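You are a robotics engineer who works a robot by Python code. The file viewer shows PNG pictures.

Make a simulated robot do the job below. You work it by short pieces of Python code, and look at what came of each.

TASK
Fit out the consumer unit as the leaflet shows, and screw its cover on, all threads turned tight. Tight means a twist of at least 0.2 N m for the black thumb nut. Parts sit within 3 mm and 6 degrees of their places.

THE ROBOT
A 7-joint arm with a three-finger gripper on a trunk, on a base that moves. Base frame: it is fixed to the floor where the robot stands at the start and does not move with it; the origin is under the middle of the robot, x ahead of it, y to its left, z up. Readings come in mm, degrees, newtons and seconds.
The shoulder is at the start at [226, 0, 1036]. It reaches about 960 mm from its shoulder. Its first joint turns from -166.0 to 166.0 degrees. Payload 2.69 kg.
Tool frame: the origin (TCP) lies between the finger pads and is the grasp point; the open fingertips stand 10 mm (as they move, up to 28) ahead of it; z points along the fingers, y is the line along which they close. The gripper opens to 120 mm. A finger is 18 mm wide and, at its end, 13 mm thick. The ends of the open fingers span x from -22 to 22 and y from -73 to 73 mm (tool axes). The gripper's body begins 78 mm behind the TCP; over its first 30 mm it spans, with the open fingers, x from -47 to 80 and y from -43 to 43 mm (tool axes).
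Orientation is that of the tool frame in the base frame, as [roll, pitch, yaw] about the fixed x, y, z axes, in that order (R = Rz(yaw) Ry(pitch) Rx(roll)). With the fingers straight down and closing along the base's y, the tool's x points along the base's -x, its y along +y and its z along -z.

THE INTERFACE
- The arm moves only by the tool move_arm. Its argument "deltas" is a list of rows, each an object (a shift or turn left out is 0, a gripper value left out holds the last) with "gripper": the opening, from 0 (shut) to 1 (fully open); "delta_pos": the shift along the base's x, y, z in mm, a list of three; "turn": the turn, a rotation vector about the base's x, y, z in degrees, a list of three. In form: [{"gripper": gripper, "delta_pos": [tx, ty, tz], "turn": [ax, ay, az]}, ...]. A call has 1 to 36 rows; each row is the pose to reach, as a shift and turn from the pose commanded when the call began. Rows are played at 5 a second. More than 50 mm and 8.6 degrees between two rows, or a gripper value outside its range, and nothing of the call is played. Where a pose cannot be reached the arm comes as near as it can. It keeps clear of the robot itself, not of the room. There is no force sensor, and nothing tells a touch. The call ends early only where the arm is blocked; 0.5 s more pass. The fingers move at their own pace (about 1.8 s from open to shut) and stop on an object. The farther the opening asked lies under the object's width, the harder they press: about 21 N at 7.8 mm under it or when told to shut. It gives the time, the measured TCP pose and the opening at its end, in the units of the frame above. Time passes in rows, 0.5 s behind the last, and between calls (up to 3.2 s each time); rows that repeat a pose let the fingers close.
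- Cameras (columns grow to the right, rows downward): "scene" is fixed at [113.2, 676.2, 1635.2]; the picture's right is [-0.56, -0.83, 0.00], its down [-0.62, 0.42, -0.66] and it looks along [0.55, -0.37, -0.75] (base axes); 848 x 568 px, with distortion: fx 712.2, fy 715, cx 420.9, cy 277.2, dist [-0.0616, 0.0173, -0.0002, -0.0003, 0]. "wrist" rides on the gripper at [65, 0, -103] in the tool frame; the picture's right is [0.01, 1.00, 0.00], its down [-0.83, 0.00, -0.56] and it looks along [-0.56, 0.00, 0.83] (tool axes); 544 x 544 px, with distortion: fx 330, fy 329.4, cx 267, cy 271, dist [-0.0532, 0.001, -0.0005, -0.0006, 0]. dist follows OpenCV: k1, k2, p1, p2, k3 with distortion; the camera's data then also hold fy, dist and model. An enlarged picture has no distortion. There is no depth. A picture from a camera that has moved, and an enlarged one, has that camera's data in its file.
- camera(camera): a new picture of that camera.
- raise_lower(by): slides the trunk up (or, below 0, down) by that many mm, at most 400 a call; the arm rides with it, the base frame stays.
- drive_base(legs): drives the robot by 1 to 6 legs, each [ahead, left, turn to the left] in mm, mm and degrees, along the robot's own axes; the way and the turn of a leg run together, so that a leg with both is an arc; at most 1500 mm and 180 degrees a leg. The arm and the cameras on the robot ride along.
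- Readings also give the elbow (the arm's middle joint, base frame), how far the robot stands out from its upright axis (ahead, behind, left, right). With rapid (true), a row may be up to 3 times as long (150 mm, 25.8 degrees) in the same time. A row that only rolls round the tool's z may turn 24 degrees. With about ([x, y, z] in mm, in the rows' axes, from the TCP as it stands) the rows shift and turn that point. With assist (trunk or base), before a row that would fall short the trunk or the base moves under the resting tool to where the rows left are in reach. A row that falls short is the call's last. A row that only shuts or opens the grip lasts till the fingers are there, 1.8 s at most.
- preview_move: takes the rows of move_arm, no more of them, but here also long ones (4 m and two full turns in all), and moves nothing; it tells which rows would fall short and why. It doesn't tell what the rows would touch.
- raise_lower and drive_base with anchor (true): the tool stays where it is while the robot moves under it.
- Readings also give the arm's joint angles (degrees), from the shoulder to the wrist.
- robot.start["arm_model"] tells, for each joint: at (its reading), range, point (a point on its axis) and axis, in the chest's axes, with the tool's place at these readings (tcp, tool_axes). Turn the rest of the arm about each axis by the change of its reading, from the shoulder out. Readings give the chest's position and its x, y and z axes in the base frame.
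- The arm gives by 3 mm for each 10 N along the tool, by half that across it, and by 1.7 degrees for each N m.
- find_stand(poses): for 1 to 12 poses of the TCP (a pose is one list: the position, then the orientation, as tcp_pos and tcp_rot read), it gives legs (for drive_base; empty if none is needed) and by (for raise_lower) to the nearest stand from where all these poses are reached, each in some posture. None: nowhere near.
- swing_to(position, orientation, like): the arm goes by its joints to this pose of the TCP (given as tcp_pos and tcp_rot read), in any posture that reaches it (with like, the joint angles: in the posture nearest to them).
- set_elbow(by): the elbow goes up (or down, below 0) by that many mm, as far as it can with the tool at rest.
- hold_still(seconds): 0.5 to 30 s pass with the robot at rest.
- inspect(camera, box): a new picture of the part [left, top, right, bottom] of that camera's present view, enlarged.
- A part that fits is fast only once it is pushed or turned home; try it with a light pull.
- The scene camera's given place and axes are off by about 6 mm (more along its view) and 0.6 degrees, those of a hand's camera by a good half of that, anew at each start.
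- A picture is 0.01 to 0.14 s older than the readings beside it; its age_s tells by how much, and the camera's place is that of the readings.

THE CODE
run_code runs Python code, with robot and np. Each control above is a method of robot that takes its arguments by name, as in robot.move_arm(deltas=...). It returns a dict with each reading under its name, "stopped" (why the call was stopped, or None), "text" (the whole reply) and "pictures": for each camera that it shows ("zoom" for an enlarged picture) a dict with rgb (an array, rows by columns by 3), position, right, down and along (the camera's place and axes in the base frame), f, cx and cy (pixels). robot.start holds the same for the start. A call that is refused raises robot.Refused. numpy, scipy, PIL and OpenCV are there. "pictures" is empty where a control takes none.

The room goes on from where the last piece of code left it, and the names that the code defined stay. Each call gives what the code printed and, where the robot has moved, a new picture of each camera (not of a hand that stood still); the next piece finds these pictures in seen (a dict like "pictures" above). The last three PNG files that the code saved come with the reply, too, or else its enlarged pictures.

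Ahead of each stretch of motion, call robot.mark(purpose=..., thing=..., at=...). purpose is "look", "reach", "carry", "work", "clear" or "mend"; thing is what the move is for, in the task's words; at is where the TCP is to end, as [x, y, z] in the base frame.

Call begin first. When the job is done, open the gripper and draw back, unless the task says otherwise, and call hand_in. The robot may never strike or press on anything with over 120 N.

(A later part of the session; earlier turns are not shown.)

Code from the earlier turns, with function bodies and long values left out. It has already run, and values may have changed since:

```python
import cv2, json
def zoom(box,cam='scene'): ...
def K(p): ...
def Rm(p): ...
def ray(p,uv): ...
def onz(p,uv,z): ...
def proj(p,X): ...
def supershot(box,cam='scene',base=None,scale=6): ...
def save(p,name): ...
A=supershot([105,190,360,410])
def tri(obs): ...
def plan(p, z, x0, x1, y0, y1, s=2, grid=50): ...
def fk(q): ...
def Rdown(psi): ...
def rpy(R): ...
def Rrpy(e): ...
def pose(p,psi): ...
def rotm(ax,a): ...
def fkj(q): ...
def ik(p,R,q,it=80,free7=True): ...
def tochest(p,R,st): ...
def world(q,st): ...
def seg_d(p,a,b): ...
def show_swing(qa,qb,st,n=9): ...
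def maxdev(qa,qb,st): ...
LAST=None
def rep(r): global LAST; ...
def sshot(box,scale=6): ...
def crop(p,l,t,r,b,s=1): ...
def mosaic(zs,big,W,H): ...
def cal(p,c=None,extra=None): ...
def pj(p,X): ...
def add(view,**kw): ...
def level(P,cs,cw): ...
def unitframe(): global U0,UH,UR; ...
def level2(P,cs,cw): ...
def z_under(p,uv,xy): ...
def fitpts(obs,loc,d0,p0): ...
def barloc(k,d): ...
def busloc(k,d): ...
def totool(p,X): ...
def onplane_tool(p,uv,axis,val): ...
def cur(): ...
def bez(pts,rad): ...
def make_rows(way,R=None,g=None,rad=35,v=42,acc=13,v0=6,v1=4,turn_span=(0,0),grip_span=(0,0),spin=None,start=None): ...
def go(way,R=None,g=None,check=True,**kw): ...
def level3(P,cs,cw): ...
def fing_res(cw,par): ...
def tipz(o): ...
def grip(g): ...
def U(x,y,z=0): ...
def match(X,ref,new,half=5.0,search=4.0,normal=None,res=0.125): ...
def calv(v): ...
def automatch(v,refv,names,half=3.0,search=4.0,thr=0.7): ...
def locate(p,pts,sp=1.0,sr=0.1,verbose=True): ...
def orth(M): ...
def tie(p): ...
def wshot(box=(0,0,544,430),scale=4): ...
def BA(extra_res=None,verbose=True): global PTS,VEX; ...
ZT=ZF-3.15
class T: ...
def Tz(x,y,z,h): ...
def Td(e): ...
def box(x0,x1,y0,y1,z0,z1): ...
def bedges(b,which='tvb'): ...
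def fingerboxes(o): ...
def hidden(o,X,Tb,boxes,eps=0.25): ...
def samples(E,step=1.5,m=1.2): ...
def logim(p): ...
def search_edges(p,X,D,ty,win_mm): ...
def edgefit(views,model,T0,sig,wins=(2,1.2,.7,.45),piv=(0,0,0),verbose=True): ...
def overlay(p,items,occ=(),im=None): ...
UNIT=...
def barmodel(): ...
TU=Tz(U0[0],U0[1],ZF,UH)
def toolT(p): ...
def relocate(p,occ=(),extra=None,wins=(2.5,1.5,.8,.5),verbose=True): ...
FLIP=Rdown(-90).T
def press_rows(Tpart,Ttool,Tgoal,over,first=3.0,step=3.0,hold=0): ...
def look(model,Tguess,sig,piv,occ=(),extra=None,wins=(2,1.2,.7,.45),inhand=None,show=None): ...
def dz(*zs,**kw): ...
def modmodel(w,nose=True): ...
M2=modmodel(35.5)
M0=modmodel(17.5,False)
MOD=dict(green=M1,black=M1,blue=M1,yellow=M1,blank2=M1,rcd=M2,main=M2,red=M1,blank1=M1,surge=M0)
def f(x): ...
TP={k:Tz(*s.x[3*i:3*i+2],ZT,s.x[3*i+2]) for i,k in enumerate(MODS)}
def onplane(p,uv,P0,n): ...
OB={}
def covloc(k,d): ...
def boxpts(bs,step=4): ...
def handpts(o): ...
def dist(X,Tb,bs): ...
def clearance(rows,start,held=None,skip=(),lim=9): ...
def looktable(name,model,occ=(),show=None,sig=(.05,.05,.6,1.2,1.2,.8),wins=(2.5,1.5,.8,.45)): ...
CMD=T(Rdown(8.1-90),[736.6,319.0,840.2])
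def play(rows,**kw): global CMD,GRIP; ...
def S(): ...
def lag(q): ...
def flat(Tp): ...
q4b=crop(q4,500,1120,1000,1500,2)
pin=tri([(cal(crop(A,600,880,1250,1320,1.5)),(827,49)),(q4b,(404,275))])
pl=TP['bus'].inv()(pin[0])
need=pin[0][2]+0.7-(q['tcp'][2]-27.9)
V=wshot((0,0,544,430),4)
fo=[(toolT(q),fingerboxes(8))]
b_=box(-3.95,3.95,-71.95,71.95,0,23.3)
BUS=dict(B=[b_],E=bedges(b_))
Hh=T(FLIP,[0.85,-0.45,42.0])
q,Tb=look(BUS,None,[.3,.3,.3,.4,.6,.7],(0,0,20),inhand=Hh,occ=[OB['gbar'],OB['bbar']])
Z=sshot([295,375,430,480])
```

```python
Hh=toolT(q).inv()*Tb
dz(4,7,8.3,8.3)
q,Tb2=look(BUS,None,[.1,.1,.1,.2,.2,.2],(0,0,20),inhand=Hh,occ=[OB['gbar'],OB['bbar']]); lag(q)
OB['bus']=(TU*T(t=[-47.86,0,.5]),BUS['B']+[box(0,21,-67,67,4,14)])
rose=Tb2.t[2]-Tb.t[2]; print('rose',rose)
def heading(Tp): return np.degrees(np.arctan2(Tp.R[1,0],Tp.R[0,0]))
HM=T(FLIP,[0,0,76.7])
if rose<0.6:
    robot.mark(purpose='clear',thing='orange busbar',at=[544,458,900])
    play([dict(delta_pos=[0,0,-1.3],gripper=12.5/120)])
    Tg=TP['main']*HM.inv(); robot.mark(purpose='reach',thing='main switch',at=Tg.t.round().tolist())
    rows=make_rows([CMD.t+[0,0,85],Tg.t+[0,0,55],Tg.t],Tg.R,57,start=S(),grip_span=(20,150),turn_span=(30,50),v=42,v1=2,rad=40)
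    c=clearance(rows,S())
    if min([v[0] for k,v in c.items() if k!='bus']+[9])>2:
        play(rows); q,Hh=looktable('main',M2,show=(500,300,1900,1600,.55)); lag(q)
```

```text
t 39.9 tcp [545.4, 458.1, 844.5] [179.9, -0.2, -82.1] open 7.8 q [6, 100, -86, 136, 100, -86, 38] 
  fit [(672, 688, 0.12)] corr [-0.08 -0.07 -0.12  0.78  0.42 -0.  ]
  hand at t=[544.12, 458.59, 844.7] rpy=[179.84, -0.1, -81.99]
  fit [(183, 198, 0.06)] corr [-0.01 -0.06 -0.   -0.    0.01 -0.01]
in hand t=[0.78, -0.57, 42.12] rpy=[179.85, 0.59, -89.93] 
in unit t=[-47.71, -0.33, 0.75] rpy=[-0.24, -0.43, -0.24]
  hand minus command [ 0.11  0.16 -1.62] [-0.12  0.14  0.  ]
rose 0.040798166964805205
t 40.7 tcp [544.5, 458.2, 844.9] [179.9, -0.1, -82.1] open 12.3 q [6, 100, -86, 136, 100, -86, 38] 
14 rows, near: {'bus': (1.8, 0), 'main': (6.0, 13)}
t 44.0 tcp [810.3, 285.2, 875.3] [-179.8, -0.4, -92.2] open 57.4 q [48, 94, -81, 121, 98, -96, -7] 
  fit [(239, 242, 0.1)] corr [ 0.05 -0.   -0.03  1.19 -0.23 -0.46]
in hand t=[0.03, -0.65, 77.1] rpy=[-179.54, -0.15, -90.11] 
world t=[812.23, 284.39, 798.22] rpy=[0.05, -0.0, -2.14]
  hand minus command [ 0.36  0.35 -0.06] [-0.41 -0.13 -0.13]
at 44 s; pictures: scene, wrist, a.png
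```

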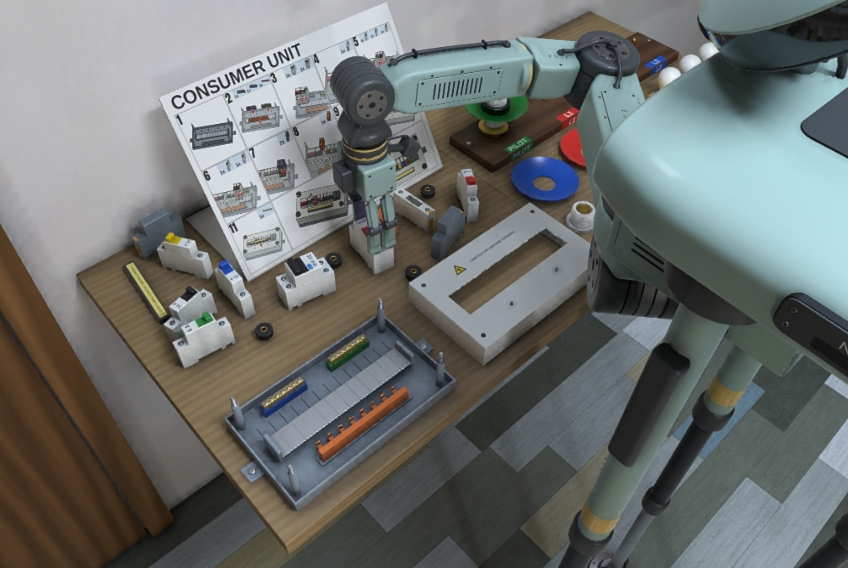

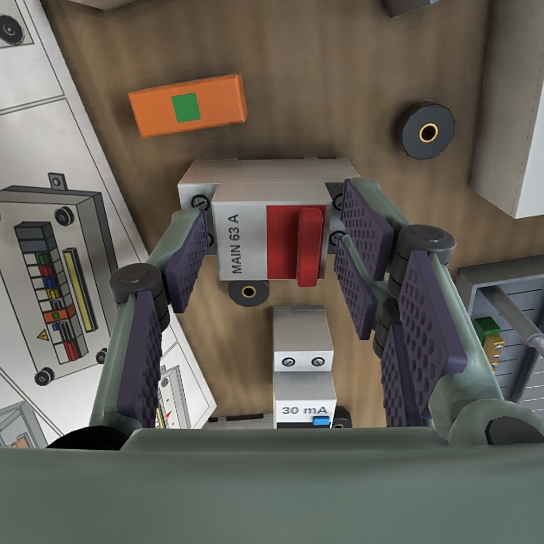

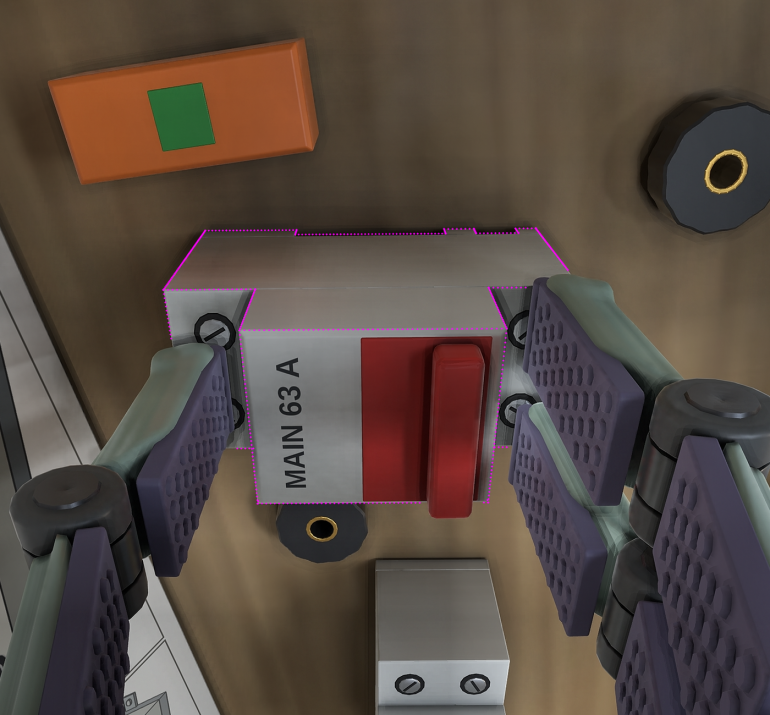

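```python
ZM=11.05
SLOT=dict(main=90,rcd=54,surge=27,black=9,yellow=-9,blue=-27,red=-45,green=-63,blank1=-81,blank2=-99)
PLACED={}
def fixed(): return [OB[k] for k in('gbar','bbar','bus')]+[OB[k] for k in PLACED]
def carry_mod(name,Hh,thing,off=(0,-1.5),zh=19,lift=958,spin=None,via=None,turn_span=(70,75),minc=0.8,**kw):
    OB.pop(name,None)
    Tg=TU*T(t=[off[0],SLOT[name]+off[1],zh])*Hh.inv(); top=max(lift,0)
    robot.mark(purpose='carry',thing=thing,at=(TU*T(t=[0,SLOT[name],ZM])*Hh.inv()).t.round().tolist())
    way=[np.r_[CMD.t[:2],top+12]]+(via or [])+[np.r_[Tg.t[:2],top+18],Tg.t]
    rows=make_rows(way,Tg.R,start=S(),v=42,turn_span=turn_span,v1=2,rad=22,spin=spin,**kw)
    c=clearance(rows,S(),(Hh,MOD[name]['B']),lim=7)
    t=robot.preview_move(deltas=rows[:36])['text']
    if 'every row is in reach' not in t or min([v[0] for v in c.values()]+[9])<minc: print(t); raise RuntimeError('check')
    play(rows)
    q,Tb=look(MOD[name],None,[1,.5,.5,.5,.7,.7],(0,0,55),inhand=Hh,occ=fixed(),show=(400,200,2000,1650,.5)); lag(q)
    return q,Tb
grip(0)
Hh=T(FLIP,[0.03,-0.4,77.1])
assert 43<LAST['opening']<46
q,Tb=carry_mod('main',Hh,'main switch')
```

```text
t 45.0 tcp [810.6, 285.0, 875.3] [-179.8, -0.4, -92.2] open 45.2 q [48, 94, -81, 121, 98, -96, -7] 
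16 rows, near: {'unit': (1.9, 15), 'bus': (4.0, 15)}
t 48.7 tcp [578.5, 553.3, 898.7] [180.0, 0.0, -82.1] open 45.2 q [-3, 104, -84, 115, 105, -90, 28] 
  fit [(509, 545, 0.07)] corr [-0.01 -0.03 -0.08  0.02 -0.31  1.06]
  hand at t=[578.72, 553.0, 897.41] rpy=[179.9, -0.04, -82.04]
  fit [(191, 191, 0.07)] corr [ 0.83  0.25 -0.   -0.07 -0.55  0.24]
in hand t=[-0.22, -0.09, 76.85] rpy=[-179.17, -0.25, -90.0] 
in unit t=[-0.54, 89.22, 18.73] rpy=[0.8, 0.35, -0.22]
  hand minus command [-0.16  0.5  -0.52] [-0.05  0.1  -0.22]
at 49 s; pictures: scene, wrist, a.png
```

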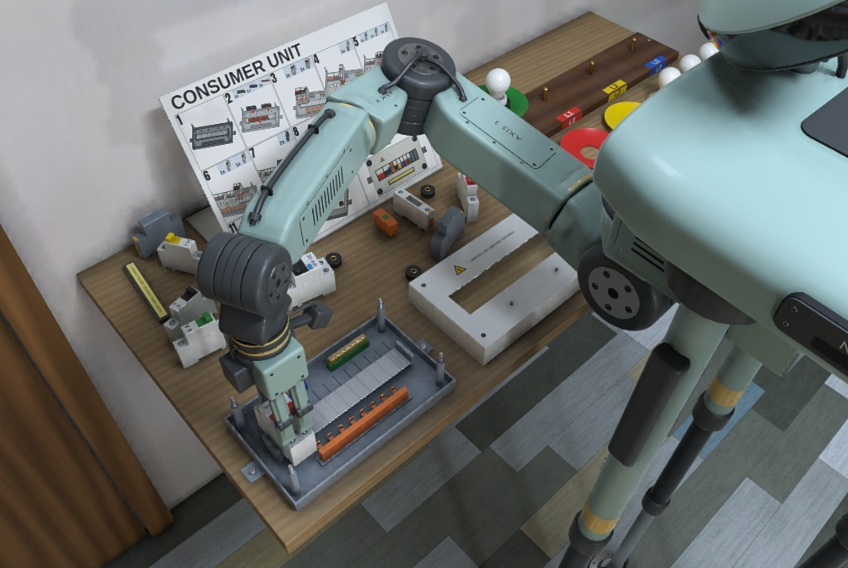

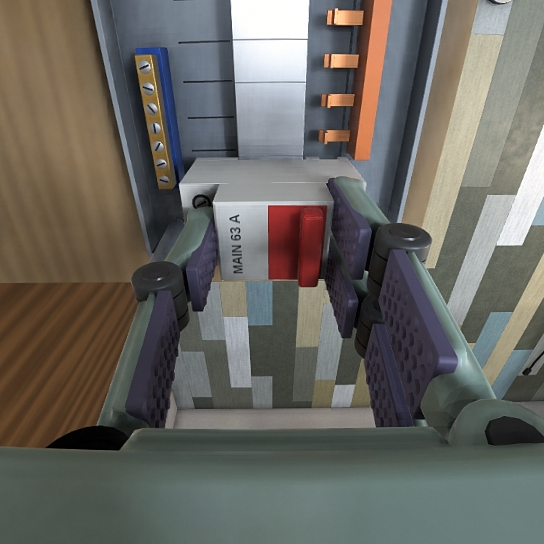

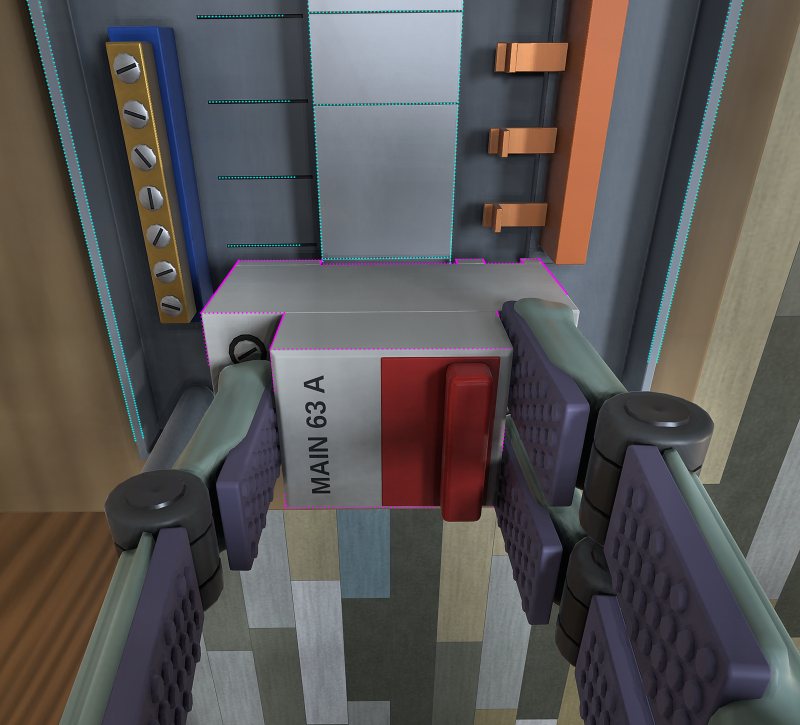

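```python
def damp(Tb,k=0.7):
    e=rpy((TU.inv()*Tb).R); return T(TU.R@Rrpy([e[0]*k,e[1]*k,e[2]]),Tb.t)
def seat_mod(name,q,Tb,thing,over=6,dy=0,dx=0,first=1.5):
    Hh=toolT(q).inv()*Tb
    robot.mark(purpose='work',thing=thing,at=(TU*T(t=[0,SLOT[name],ZM])*Hh.inv()).t.round().tolist())
    play(press_rows(damp(Tb),toolT(q),TU*T(t=[dx,SLOT[name]+dy,ZM]),over,first=first,step=2.5,hold=1))
    q,Tb=look(MOD[name],None,[.7,.5,.5,.5,.7,.7],(0,0,55),inhand=Hh,occ=fixed(),show=(400,200,2000,1650,.4)); lag(q)
    return q,Tb
lag0=q['tcp']-CMD.t
q,Tb=seat_mod('main',q,Tb,'main switch')
Z=sshot([250,385,350,490]); save(Z,'b.png')
```

```text
t 50.3 tcp [578.9, 553.8, 890.0] [-179.7, -0.6, -81.4] open 45.2 q [-4, 103, -85, 115, 104, -89, 28] 
  fit [(489, 505, 0.07)] corr [-0.01 -0.01  0.02  0.36 -0.53  1.48]
  hand at t=[578.54, 554.48, 888.3] rpy=[-179.69, -0.63, -81.51]
  fit [(192, 192, 0.06)] corr [ 0.08  0.11  0.04  0.01  0.01 -0.12]
in hand t=[-0.31, 0.01, 76.97] rpy=[-179.08, -0.35, -90.04] 
in unit t=[-0.04, 90.0, 9.51] rpy=[0.28, 0.04, 0.35]
  hand minus command [-0.33  0.44  4.06] [-0.06 -0.08  0.09]
at 50 s; pictures: scene, wrist, a.png, b.png
```

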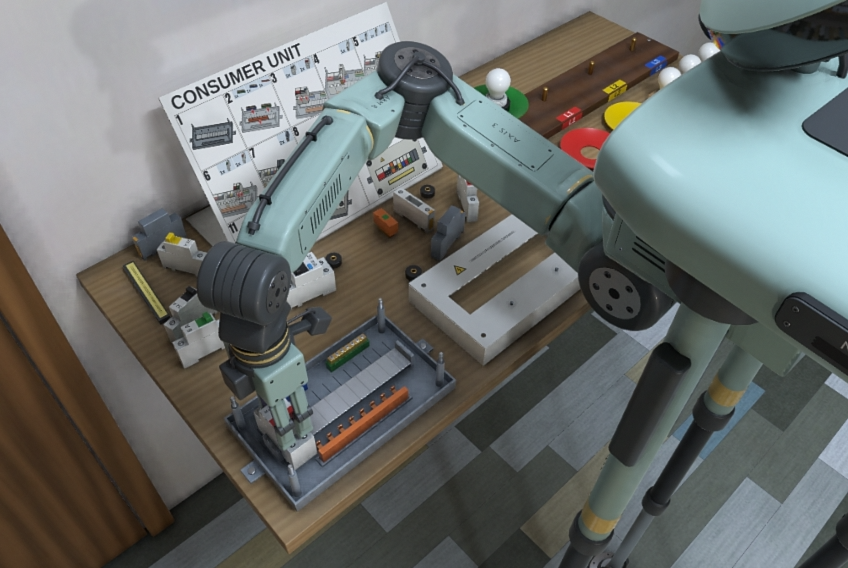

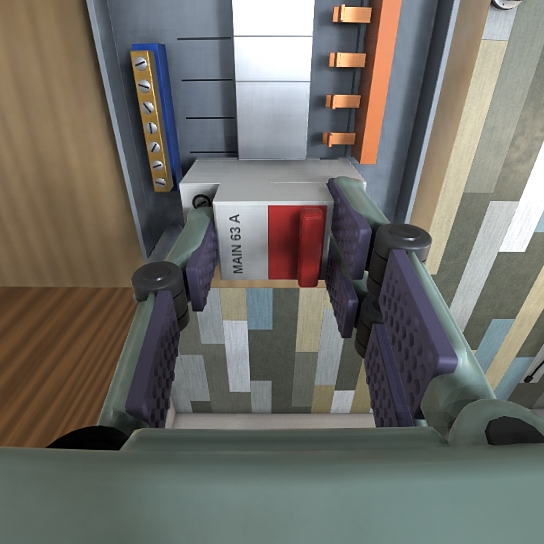

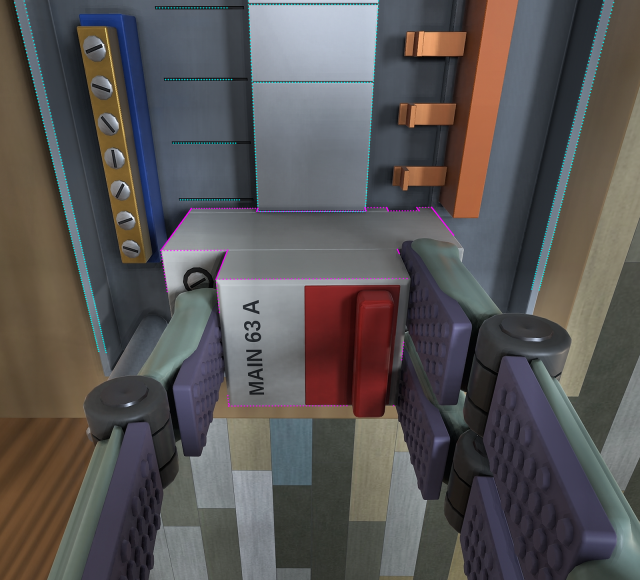

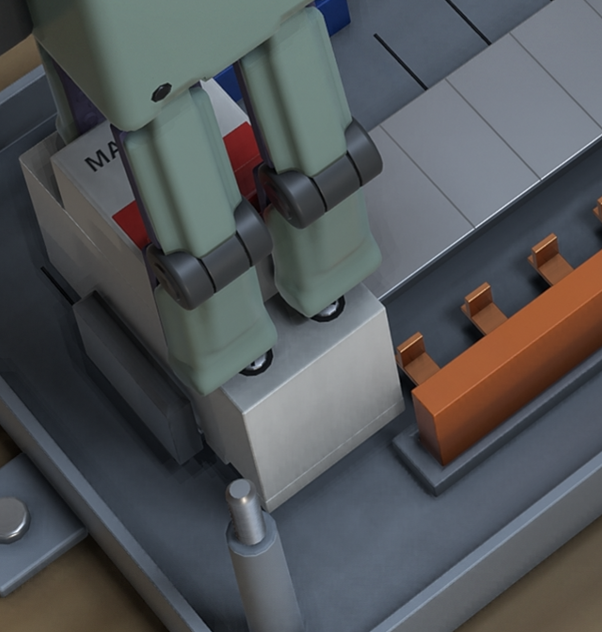

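```python
ZM=9.5
def pulltest(model,q,Tb,lag0,piv=(0,0,55),amount=1.6,sig=[.1,.1,.1,.2,.2,.3]):
    Hh=toolT(q).inv()*Tb; give=(q['tcp']-CMD.t)[2]-lag0[2]
    dz(give*.6,give,give+amount,give+amount)
    q2,Tb2=look(model,None,sig,piv,inhand=Hh,occ=fixed()); lag(q2)
    rose=Tb2.t[2]-Tb.t[2]; print('give',round(give,2),'rose',round(rose,2),'hand rose',round(q2['tcp'][2]-q['tcp'][2],2))
    return q2,Tb2,rose
q,Tb,rose=pulltest(M2,q,Tb,lag0)
def register(name,Tb): PLACED[name]=flat(Tb); OB[name]=(flat(Tb),MOD[name]['B'])
def reach_rows(name,Hgrip,opening,lift,hover=0,spin=None,via=None,turn_span=(25,45),gspan=(18,60),v=42,over=42):
    Tg=TP[name]*Hgrip.inv(); Tg.t=Tg.t+[0,0,hover]
    rows=make_rows([np.r_[CMD.t[:2],lift]]+(via or [])+[Tg.t+[0,0,over-hover],Tg.t],Tg.R,opening,start=S(),grip_span=gspan,turn_span=turn_span,v=v,v1=2,rad=22,spin=spin)
    return rows,Tg
if rose<0.6:
    register('main',Tb)
    robot.mark(purpose='clear',thing='main switch',at=(CMD.t+[0,0,45]).round().tolist())
    play([dict(delta_pos=[0,0,-1.3],gripper=52/120)])
    rows,Tg=reach_rows('rcd',HM,57,945,over=62); c=clearance(rows,S(),lim=7)
    t=robot.preview_move(deltas=rows[:36])['text']; print(t)
    if min([v[0] for k,v in c.items()]+[9])>1.5 and 'every row' in t:
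        robot.mark(purpose='reach',thing='RCD',at=Tg.t.round().tolist())
        play(rows); q,Hh=looktable('rcd',M2,show=(500,300,1900,1600,.5)); lag(q)
```

```text
t 51.2 tcp [578.9, 553.8, 890.0] [-179.7, -0.6, -81.4] open 45.2 q [-4, 103, -85, 115, 104, -90, 28] 
  fit [(490, 506, 0.06)] corr [-0.03 -0.02  0.02  0.4  -0.71  1.47]
  hand at t=[578.52, 554.66, 888.32] rpy=[-179.69, -0.62, -81.51]
  fit [(192, 192, 0.06)] corr [-0.    0.    0.   -0.01 -0.01 -0.01]
in hand t=[-0.29, 0.02, 76.98] rpy=[-179.09, -0.36, -90.04] 
in unit t=[-0.05, 90.18, 9.52] rpy=[0.29, 0.05, 0.36]
  hand minus command [-0.35  0.62 -2.1 ] [-0.05 -0.07  0.1 ]
give 4.57 rose 0.01 hand rose 0.02
t 51.8 tcp [579.0, 552.0, 889.2] [-179.7, -0.6, -81.5] open 51.2 q [-4, 103, -85, 115, 104, -90, 28] 
17 rows, near: {'main': (3.6, 0), 'rcd': (6.0, 16)}
every row is in reach
t 55.6 tcp [796.2, 408.6, 874.6] [180.0, 0.0, 178.0] open 56.0 q [28, 103, -88, 112, 103, -88, 92] 
  fit [(231, 236, 0.14)] corr [ 0.05  0.   -0.14  1.63  0.7  -1.07]
in hand t=[-1.1, -0.6, 76.45] rpy=[-179.96, -0.01, -89.81] 
world t=[797.08, 407.93, 797.61] rpy=[0.05, 0.0, -92.25]
  hand minus command [-0.43 -1.   -1.33] [-0.01 -0.01  0.05]
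at 56 s; pictures: scene, wrist, a.png
```

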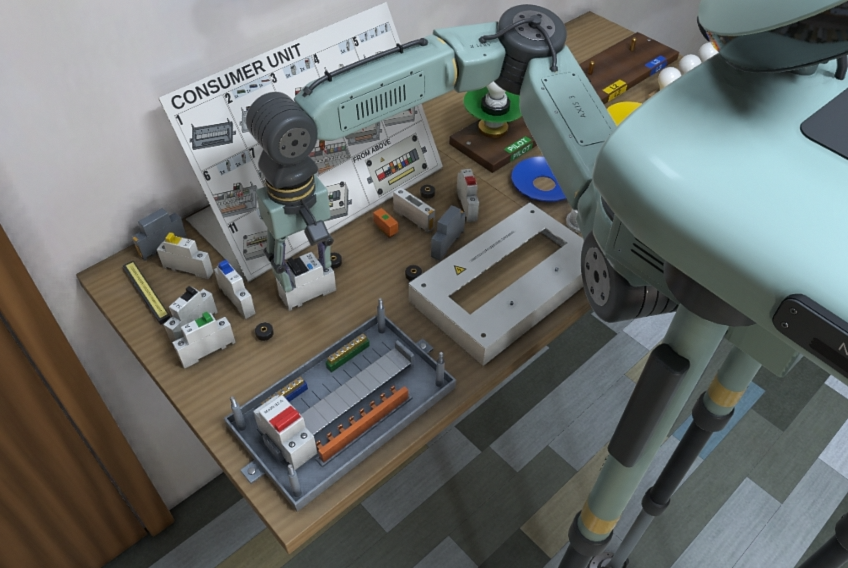

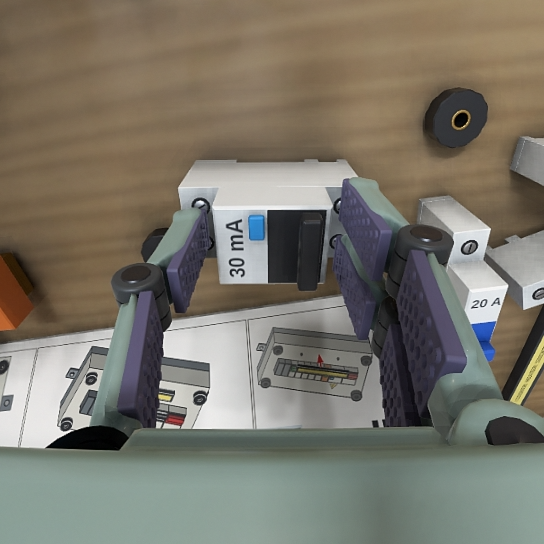

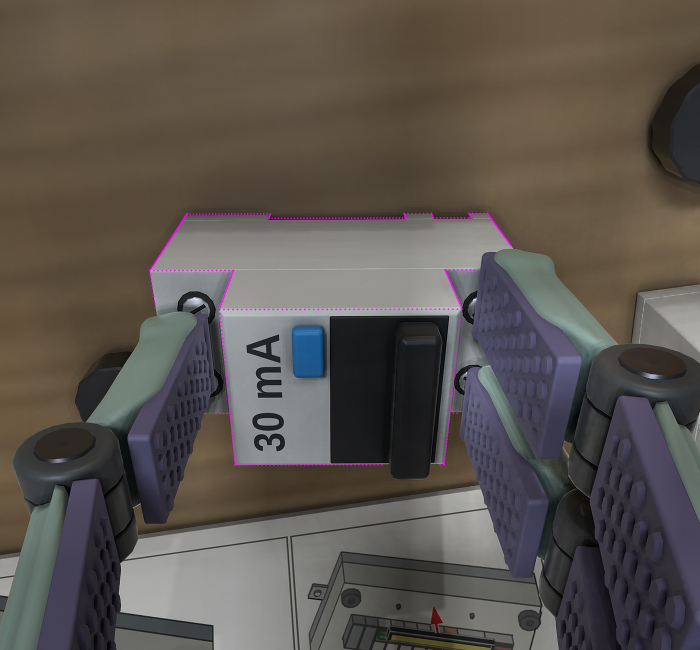

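```python
grip(0)
Hh=T(Hh.R,[Hh.t[0],-0.3,Hh.t[2]])
assert 43<LAST['opening']<46
q,Tb=carry_mod('rcd',Hh,'RCD',off=(-1.4,-2.2),zh=18.5,lift=950,turn_span=(65,85))
lag0=q['tcp']-CMD.t
```

```text
t 56.7 tcp [796.2, 408.6, 874.7] [180.0, 0.0, 178.0] open 44.9 q [29, 103, -88, 112, 103, -88, 92] 
20 rows, near: {'main': (2.0, 19), 'bus': (2.6, 19), 'unit': (3.3, 19)}
t 61.1 tcp [583.3, 515.4, 896.2] [-179.9, -0.2, -81.4] open 44.9 q [2, 99, -80, 122, 103, -94, 29] 
  fit [(520, 544, 0.06)] corr [-0.   -0.02  0.04  0.55 -0.05 -0.02]
  hand at t=[582.98, 515.03, 895.98] rpy=[-179.96, -0.16, -81.47]
  fit [(184, 184, 0.06)] corr [ 0.35  0.01  0.13 -0.   -0.02  0.34]
in hand t=[-1.42, -0.29, 76.11] rpy=[-179.61, -0.02, -89.94] 
in unit t=[-1.32, 52.06, 18.04] rpy=[0.23, -0.02, 0.29]
  hand minus command [ 0.02  0.11 -0.81] [-0.12 -0.05  0.16]
at 61 s; pictures: scene, wrist, a.png
```

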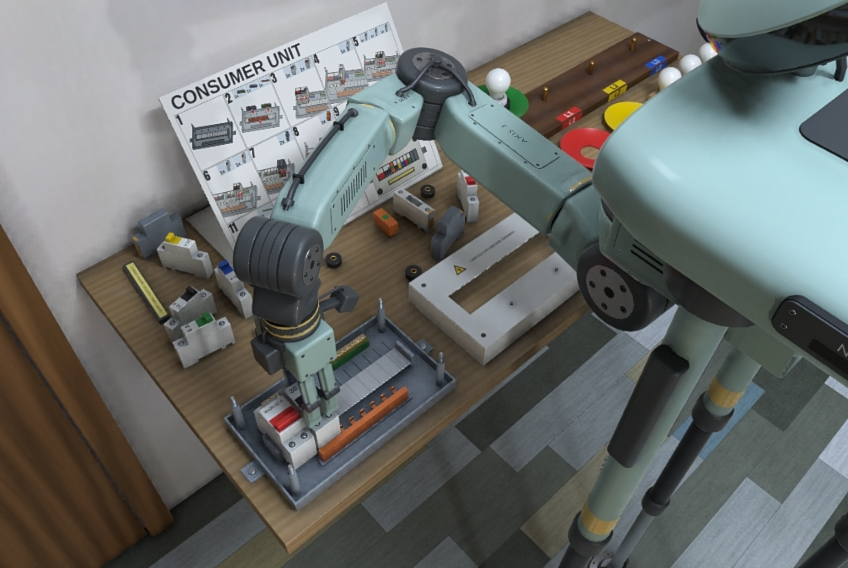

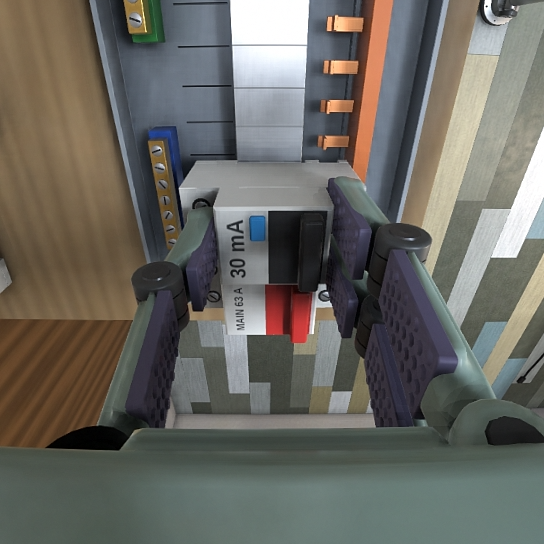

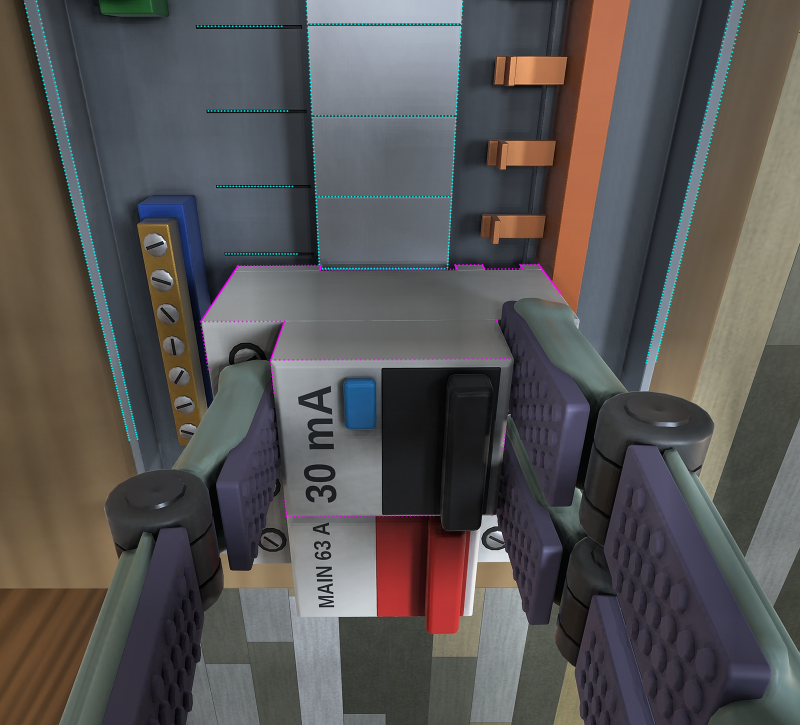

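```python
q,Tb=seat_mod('rcd',q,Tb,'RCD',over=5)
if abs((TU.inv()*Tb).t[2]-ZM)<0.6: q,Tb,rose=pulltest(M2,q,Tb,lag0)
```

```text
t 62.8 tcp [584.1, 516.8, 888.4] [180.0, -0.1, -82.0] open 44.9 q [2, 98, -81, 122, 102, -94, 30] 
  fit [(512, 526, 0.07)] corr [ 0.03 -0.   -0.06  0.56 -0.35  0.54]
  hand at t=[584.0, 517.15, 887.47] rpy=[-179.99, -0.09, -81.95]
  fit [(173, 173, 0.02)] corr [ 0.1   0.02 -0.04  0.03 -0.01 -0.01]
in hand t=[-1.51, -0.31, 76.11] rpy=[-179.51, -0.04, -89.9] 
in unit t=[-0.04, 54.19, 9.53] rpy=[0.4, 0.03, -0.23]
  hand minus command [ 0.02 -0.1   4.23] [ 0.11 -0.   -0.03]
t 63.7 tcp [584.1, 516.8, 888.4] [180.0, -0.1, -82.0] open 44.9 q [2, 98, -80, 122, 102, -94, 30] 
  fit [(511, 526, 0.06)] corr [ 0.04 -0.01 -0.07  0.56 -0.32  0.6 ]
  hand at t=[584.0, 517.17, 887.46] rpy=[-180.0, -0.1, -81.94]
  fit [(173, 173, 0.05)] corr [ 0.    0.01  0.    0.01 -0.    0.02]
in hand t=[-1.5, -0.31, 76.09] rpy=[-179.51, -0.04, -89.9] 
in unit t=[-0.03, 54.2, 9.54] rpy=[0.39, 0.04, -0.22]
  hand minus command [ 0.02 -0.08 -2.42] [ 0.1   0.   -0.02]
give 5.04 rose 0.0 hand rose -0.01
at 64 s; pictures: scene, wrist, a.png
```

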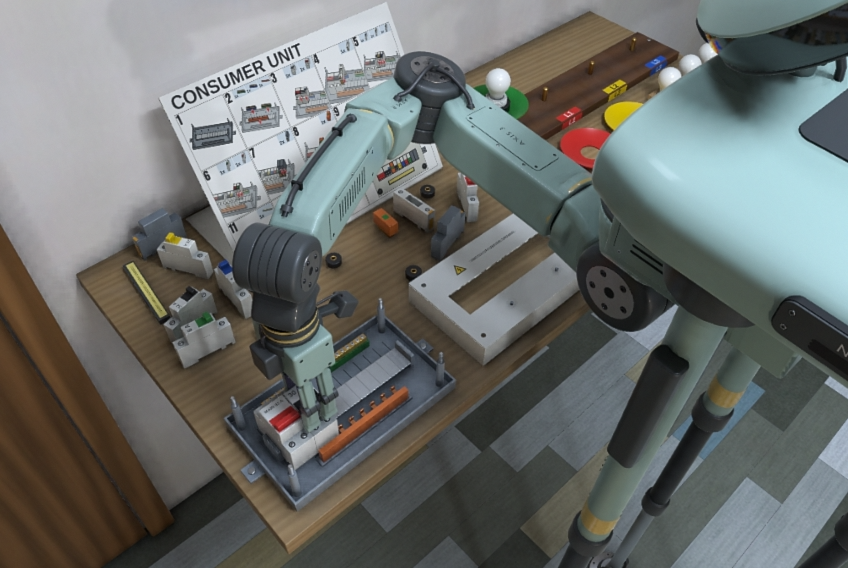

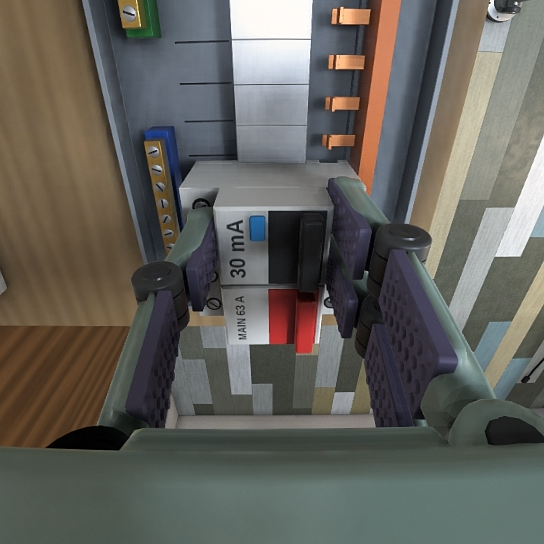

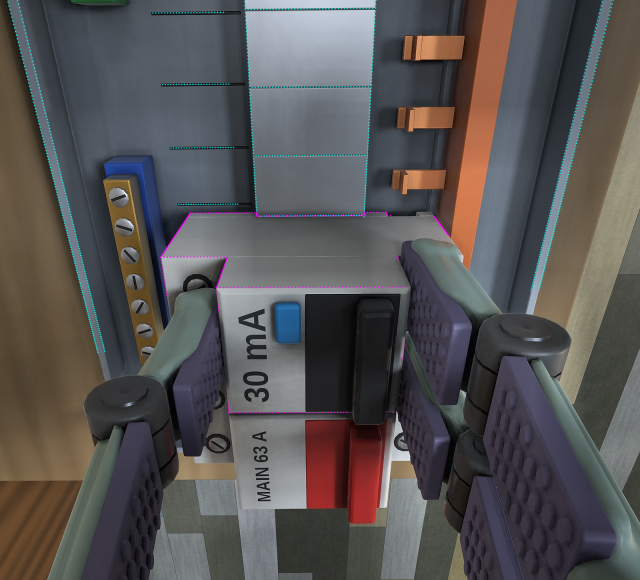

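```python
def release_and_reach(prev,prevthing,Tb,name,thing,Hgrip,opening,lift,rel=52,minc=1.5,show=(400,300,2000,1600,.5),dzr=-1.3,dry=False,**kw):
    register(prev,Tb)
    rows,Tg=reach_rows(name,Hgrip,opening,lift,**kw)
    if not dry:
        robot.mark(purpose='clear',thing=prevthing,at=(CMD.t+[0,0,45]).round().tolist())
        play([dict(delta_pos=[0,0,dzr],gripper=rel/120)])
        rows,Tg=reach_rows(name,Hgrip,opening,lift,**kw)
    c=clearance(rows,S(),lim=9); t=robot.preview_move(deltas=rows[:36])['text']; print(t)
    if dry: return None,None
    if min([v[0] for k,v in c.items()]+[9])>minc and 'every row' in t:
        robot.mark(purpose='reach',thing=thing,at=Tg.t.round().tolist())
        play(rows); q,Hh=looktable(name,MOD[name],show=show); lag(q); return q,Hh
    raise RuntimeError('check')
HS=T(FLIP,[0,0,51.5])
q,Hh=release_and_reach('rcd','RCD',Tb,'surge','surge protector base',HS,91,940,over=75,gspan=(18,200))
```

```text
t 64.4 tcp [584.2, 516.9, 888.5] [180.0, -0.1, -82.0] open 52.0 q [2, 98, -80, 122, 102, -94, 30] 
16 rows, near: {'main': (4.1, 0), 'rcd': (3.4, 0), 'blank1': (3.9, 15), 'surge': (5.6, 15)}
every row is in reach
t 67.9 tcp [842.1, 182.3, 850.1] [179.9, -0.3, -78.2] open 90.3 q [62, 94, -84, 120, 96, -94, -37] 
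  fit [(204, 227, 0.04)] corr [ 0.02 -0.01  0.12  0.51  0.14 -2.33]
in hand t=[-0.11, -0.75, 53.26] rpy=[-179.64, 0.12, -90.1] 
world t=[842.93, 182.48, 796.35] rpy=[0.02, -0.01, 11.82]
  hand minus command [-0.2   0.31 -0.57] [-0.36  0.04  0.02]
at 68 s; pictures: scene, wrist, a.png
```

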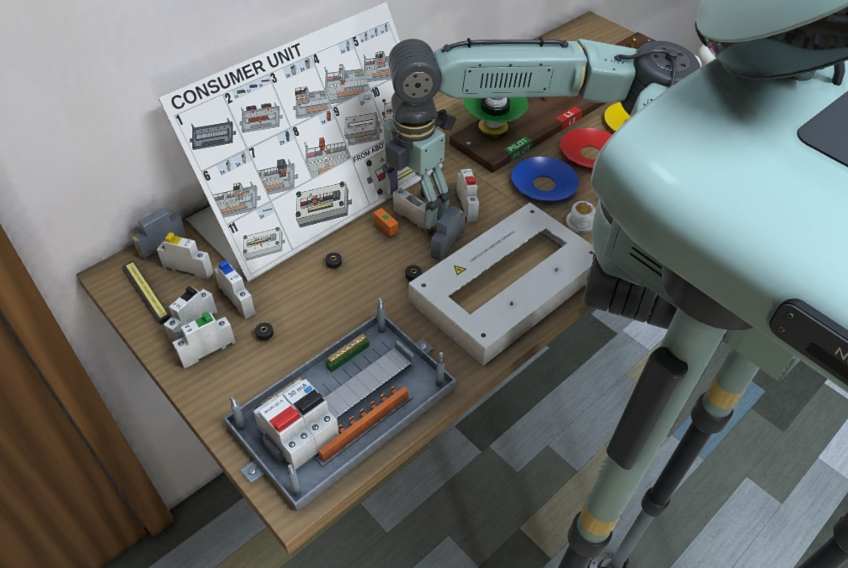

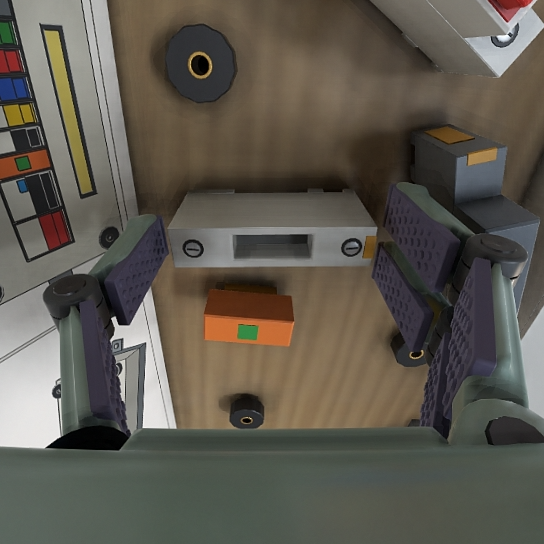

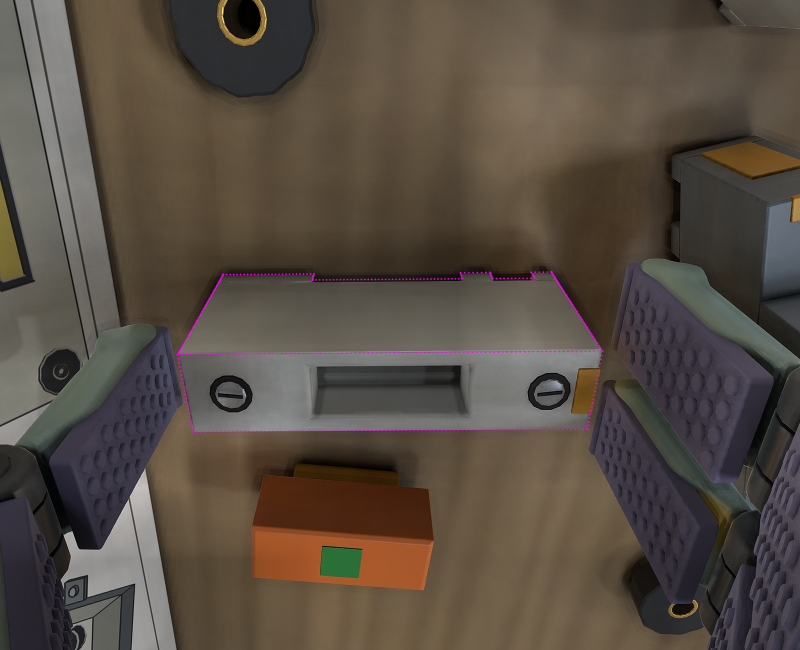

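```python
Vs=q
grip(0)
Hh=T(Hh.R,[Hh.t[0],-0.3,Hh.t[2]-0.6])
assert 78<LAST['opening']<82
q,Tb=carry_mod('surge',Hh,'surge protector base',off=(-1.3,-2.2),zh=19,lift=930,turn_span=(50,70))
lag0=q['tcp']-CMD.t
```

```text
t 69.0 tcp [842.1, 182.2, 849.6] [-180.0, -0.3, -78.2] open 80.0 q [62, 94, -84, 120, 96, -94, -37] 
17 rows, near: {'rcd': (1.5, 16), 'bus': (2.7, 16), 'unit': (3.8, 16)}
t 73.0 tcp [587.3, 488.5, 872.5] [179.8, -0.3, -82.0] open 80.0 q [7, 105, -85, 126, 106, -85, 28] 
  fit [(521, 526, 0.07)] corr [ 0.06 -0.06  0.02  0.34  0.11  0.56]
  hand at t=[586.9, 489.3, 872.3] rpy=[179.72, -0.4, -81.93]
  fit [(187, 189, 0.05)] corr [ 1.32 -0.04 -0.12 -0.04 -0.92  1.95]
in hand t=[-0.44, -0.29, 50.69] rpy=[-178.32, 0.15, -89.98] 
in unit t=[-1.4, 24.92, 19.78] rpy=[1.28, 0.13, -0.13]
  hand minus command [ 0.07 -0.18 -1.19] [-0.06  0.16 -0.01]
at 73 s; pictures: scene, wrist, a.png
```

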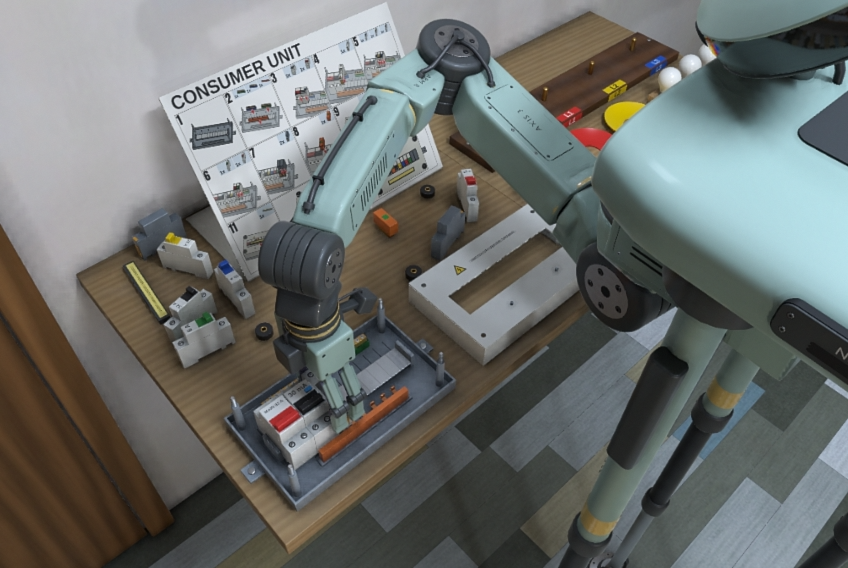

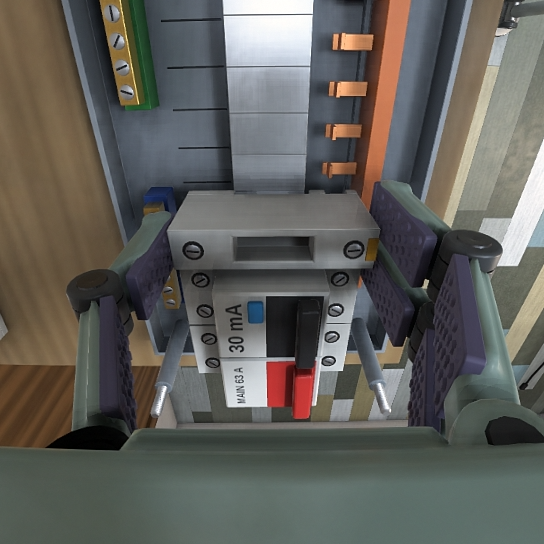

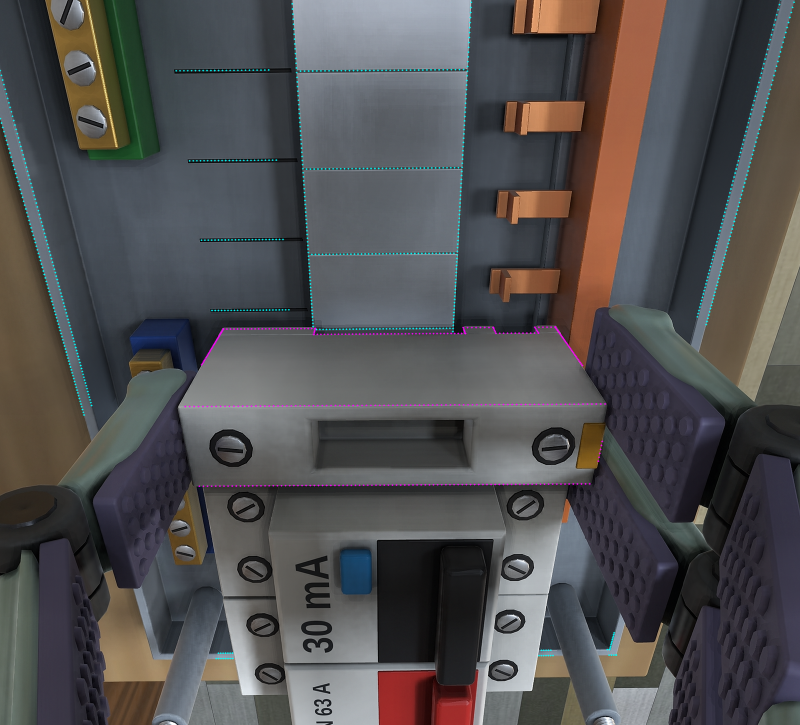

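```python
q,Tb=seat_mod('surge',q,Tb,'surge protector base',over=5.5)
if abs((TU.inv()*Tb).t[2]-ZM)<0.9: q,Tb,rose=pulltest(M0,q,Tb,lag0)
```

```text
t 75.0 tcp [588.7, 492.1, 863.7] [-179.9, -1.2, -81.8] open 80.0 q [6, 105, -87, 126, 104, -85, 28] 
  fit [(484, 490, 0.09)] corr [ 0.03 -0.03 -0.01  0.53  0.21  1.02]
  hand at t=[587.58, 491.75, 862.37] rpy=[-179.96, -1.3, -81.77]
  fit [(177, 177, 0.06)] corr [ 0.48  0.02 -0.18  0.03 -0.28  0.24]
in hand t=[-0.62, -0.31, 50.45] rpy=[-177.84, 0.13, -89.8] 
in unit t=[-0.08, 26.64, 10.09] rpy=[0.86, -0.17, -0.15]
  hand minus command [-0.15 -0.76  4.66] [-0.04 -0.07  0.02]
t 75.9 tcp [588.7, 492.2, 863.7] [-179.9, -1.3, -81.8] open 80.0 q [6, 105, -87, 126, 105, -85, 28] 
  fit [(506, 510, 0.07)] corr [ 0.04 -0.06 -0.03  0.47 -0.34  0.74]
  hand at t=[587.6, 492.18, 862.3] rpy=[-179.95, -1.41, -81.81]
  fit [(177, 177, 0.06)] corr [ 0.06  0.01 -0.02 -0.03  0.01  0.01]
in hand t=[-0.69, -0.27, 50.44] rpy=[-177.79, 0.12, -89.78] 
in unit t=[-0.03, 27.03, 10.03] rpy=[0.8, -0.17, -0.21]
  hand minus command [-0.13 -0.33 -2.86] [-0.14 -0.1  -0.02]
give 5.85 rose -0.07 hand rose -0.07
at 76 s; pictures: scene, wrist, a.png
```

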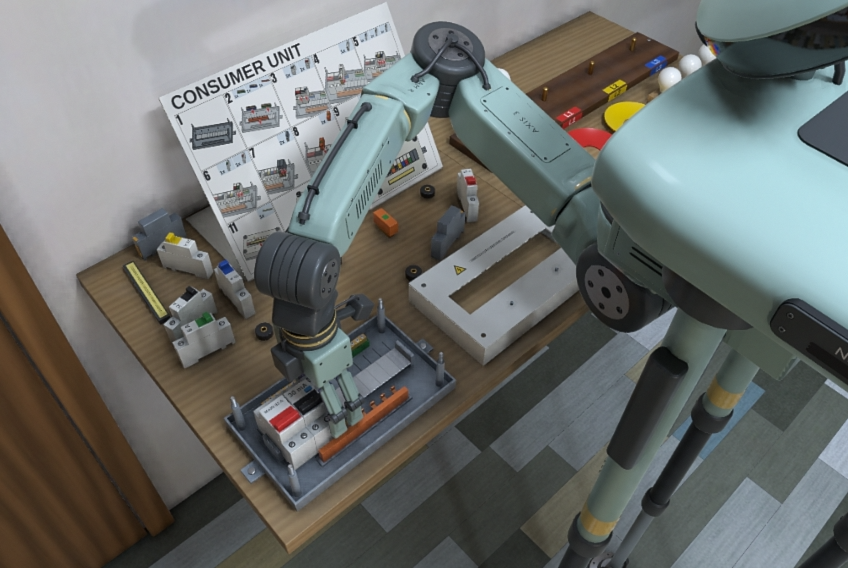

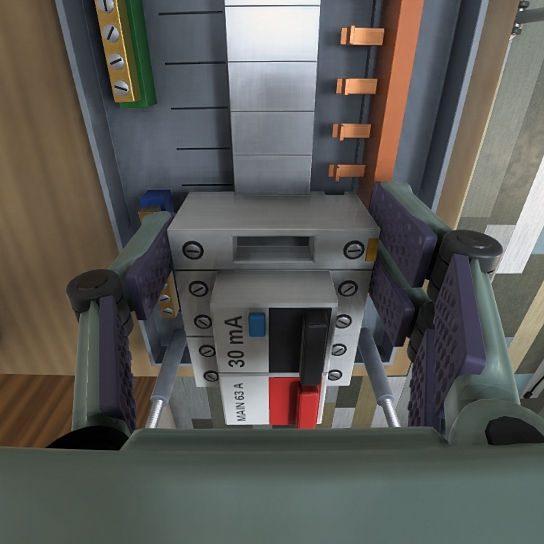

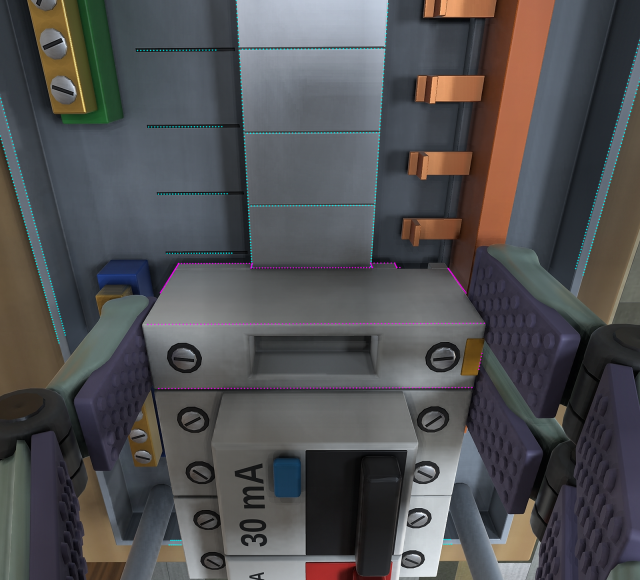

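```python
q,Hh=release_and_reach('surge','surge protector base',Tb,'black','black 32 A breaker',HM,57,935,rel=87,over=58,gspan=(50,90),turn_span=(45,50))
def scenecheck(names,box_=(250,325,440,490),show=True):
    Z=sshot(list(box_)); z=cal(Z); occ=[(T(Rrpy(LAST['tcp_rot']),LAST['tcp_pos']),fingerboxes(LAST['opening'])+[box(-70,90,-50,50,-300,-78)])]
    Tf=edgefit([(z,occ+fixed())],UNIT,TU,[.01,.01,.03,.4,.4,.05],wins=(1,.6,.4),verbose=False); C_=TU*Tf.inv()
    z['position']=C_(z['position']); z['right'],z['down'],z['along']=Rm(z)@C_.R.T
    out={}
    for n in names:
        others=[OB[k] for k in ['gbar','bbar','bus']+list(PLACED) if k!=n]
        Tn=edgefit([(z,occ+others+[(TU,UNIT['B'][1:5]+UNIT['B'][6:])])],MOD[n],TU*T(t=[0,SLOT[n],ZM]),[.1,.1,.3,.08,.5,.7],wins=(1,.6,.4),piv=(0,0,5),verbose=False); out[n]=Tn; print(n,TU.inv()*Tn)
    if show: save(Z,'b.png')
    return z
z=scenecheck(['main','rcd','surge'],(245,365,385,480))
```

```text
t 76.6 tcp [587.8, 492.7, 864.3] [-179.9, -1.3, -81.8] open 86.6 q [6, 105, -87, 125, 105, -85, 28] 
19 rows, near: {'rcd': (3.5, 0), 'surge': (3.4, 0), 'black': (6.0, 18)}
every row is in reach
t 80.9 tcp [829.5, 580.8, 874.1] [-180.0, 0.0, 23.3] open 57.4 q [0, 93, -83, 79, 92, -98, -116] 
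  fit [(189, 190, 0.09)] corr [ 0.04 -0.    0.21  0.23  1.11 -0.97]
in hand t=[-0.17, -0.42, 76.33] rpy=[-179.94, 0.04, -90.01] 
world t=[828.95, 581.09, 797.71] rpy=[0.04, -0.0, 113.33]
  hand minus command [-0.85 -0.51 -1.34] [-0.03 -0.03  0.2 ]
main t=[-0.01, 90.08, 9.36] rpy=[0.03, -0.02, 0.2]
rcd t=[-0.0, 53.96, 9.24] rpy=[0.05, -0.02, -0.18]
surge t=[-0.0, 26.94, 9.3] rpy=[-0.01, -0.01, -0.22]
at 81 s; pictures: scene, wrist, a.png, b.png
```

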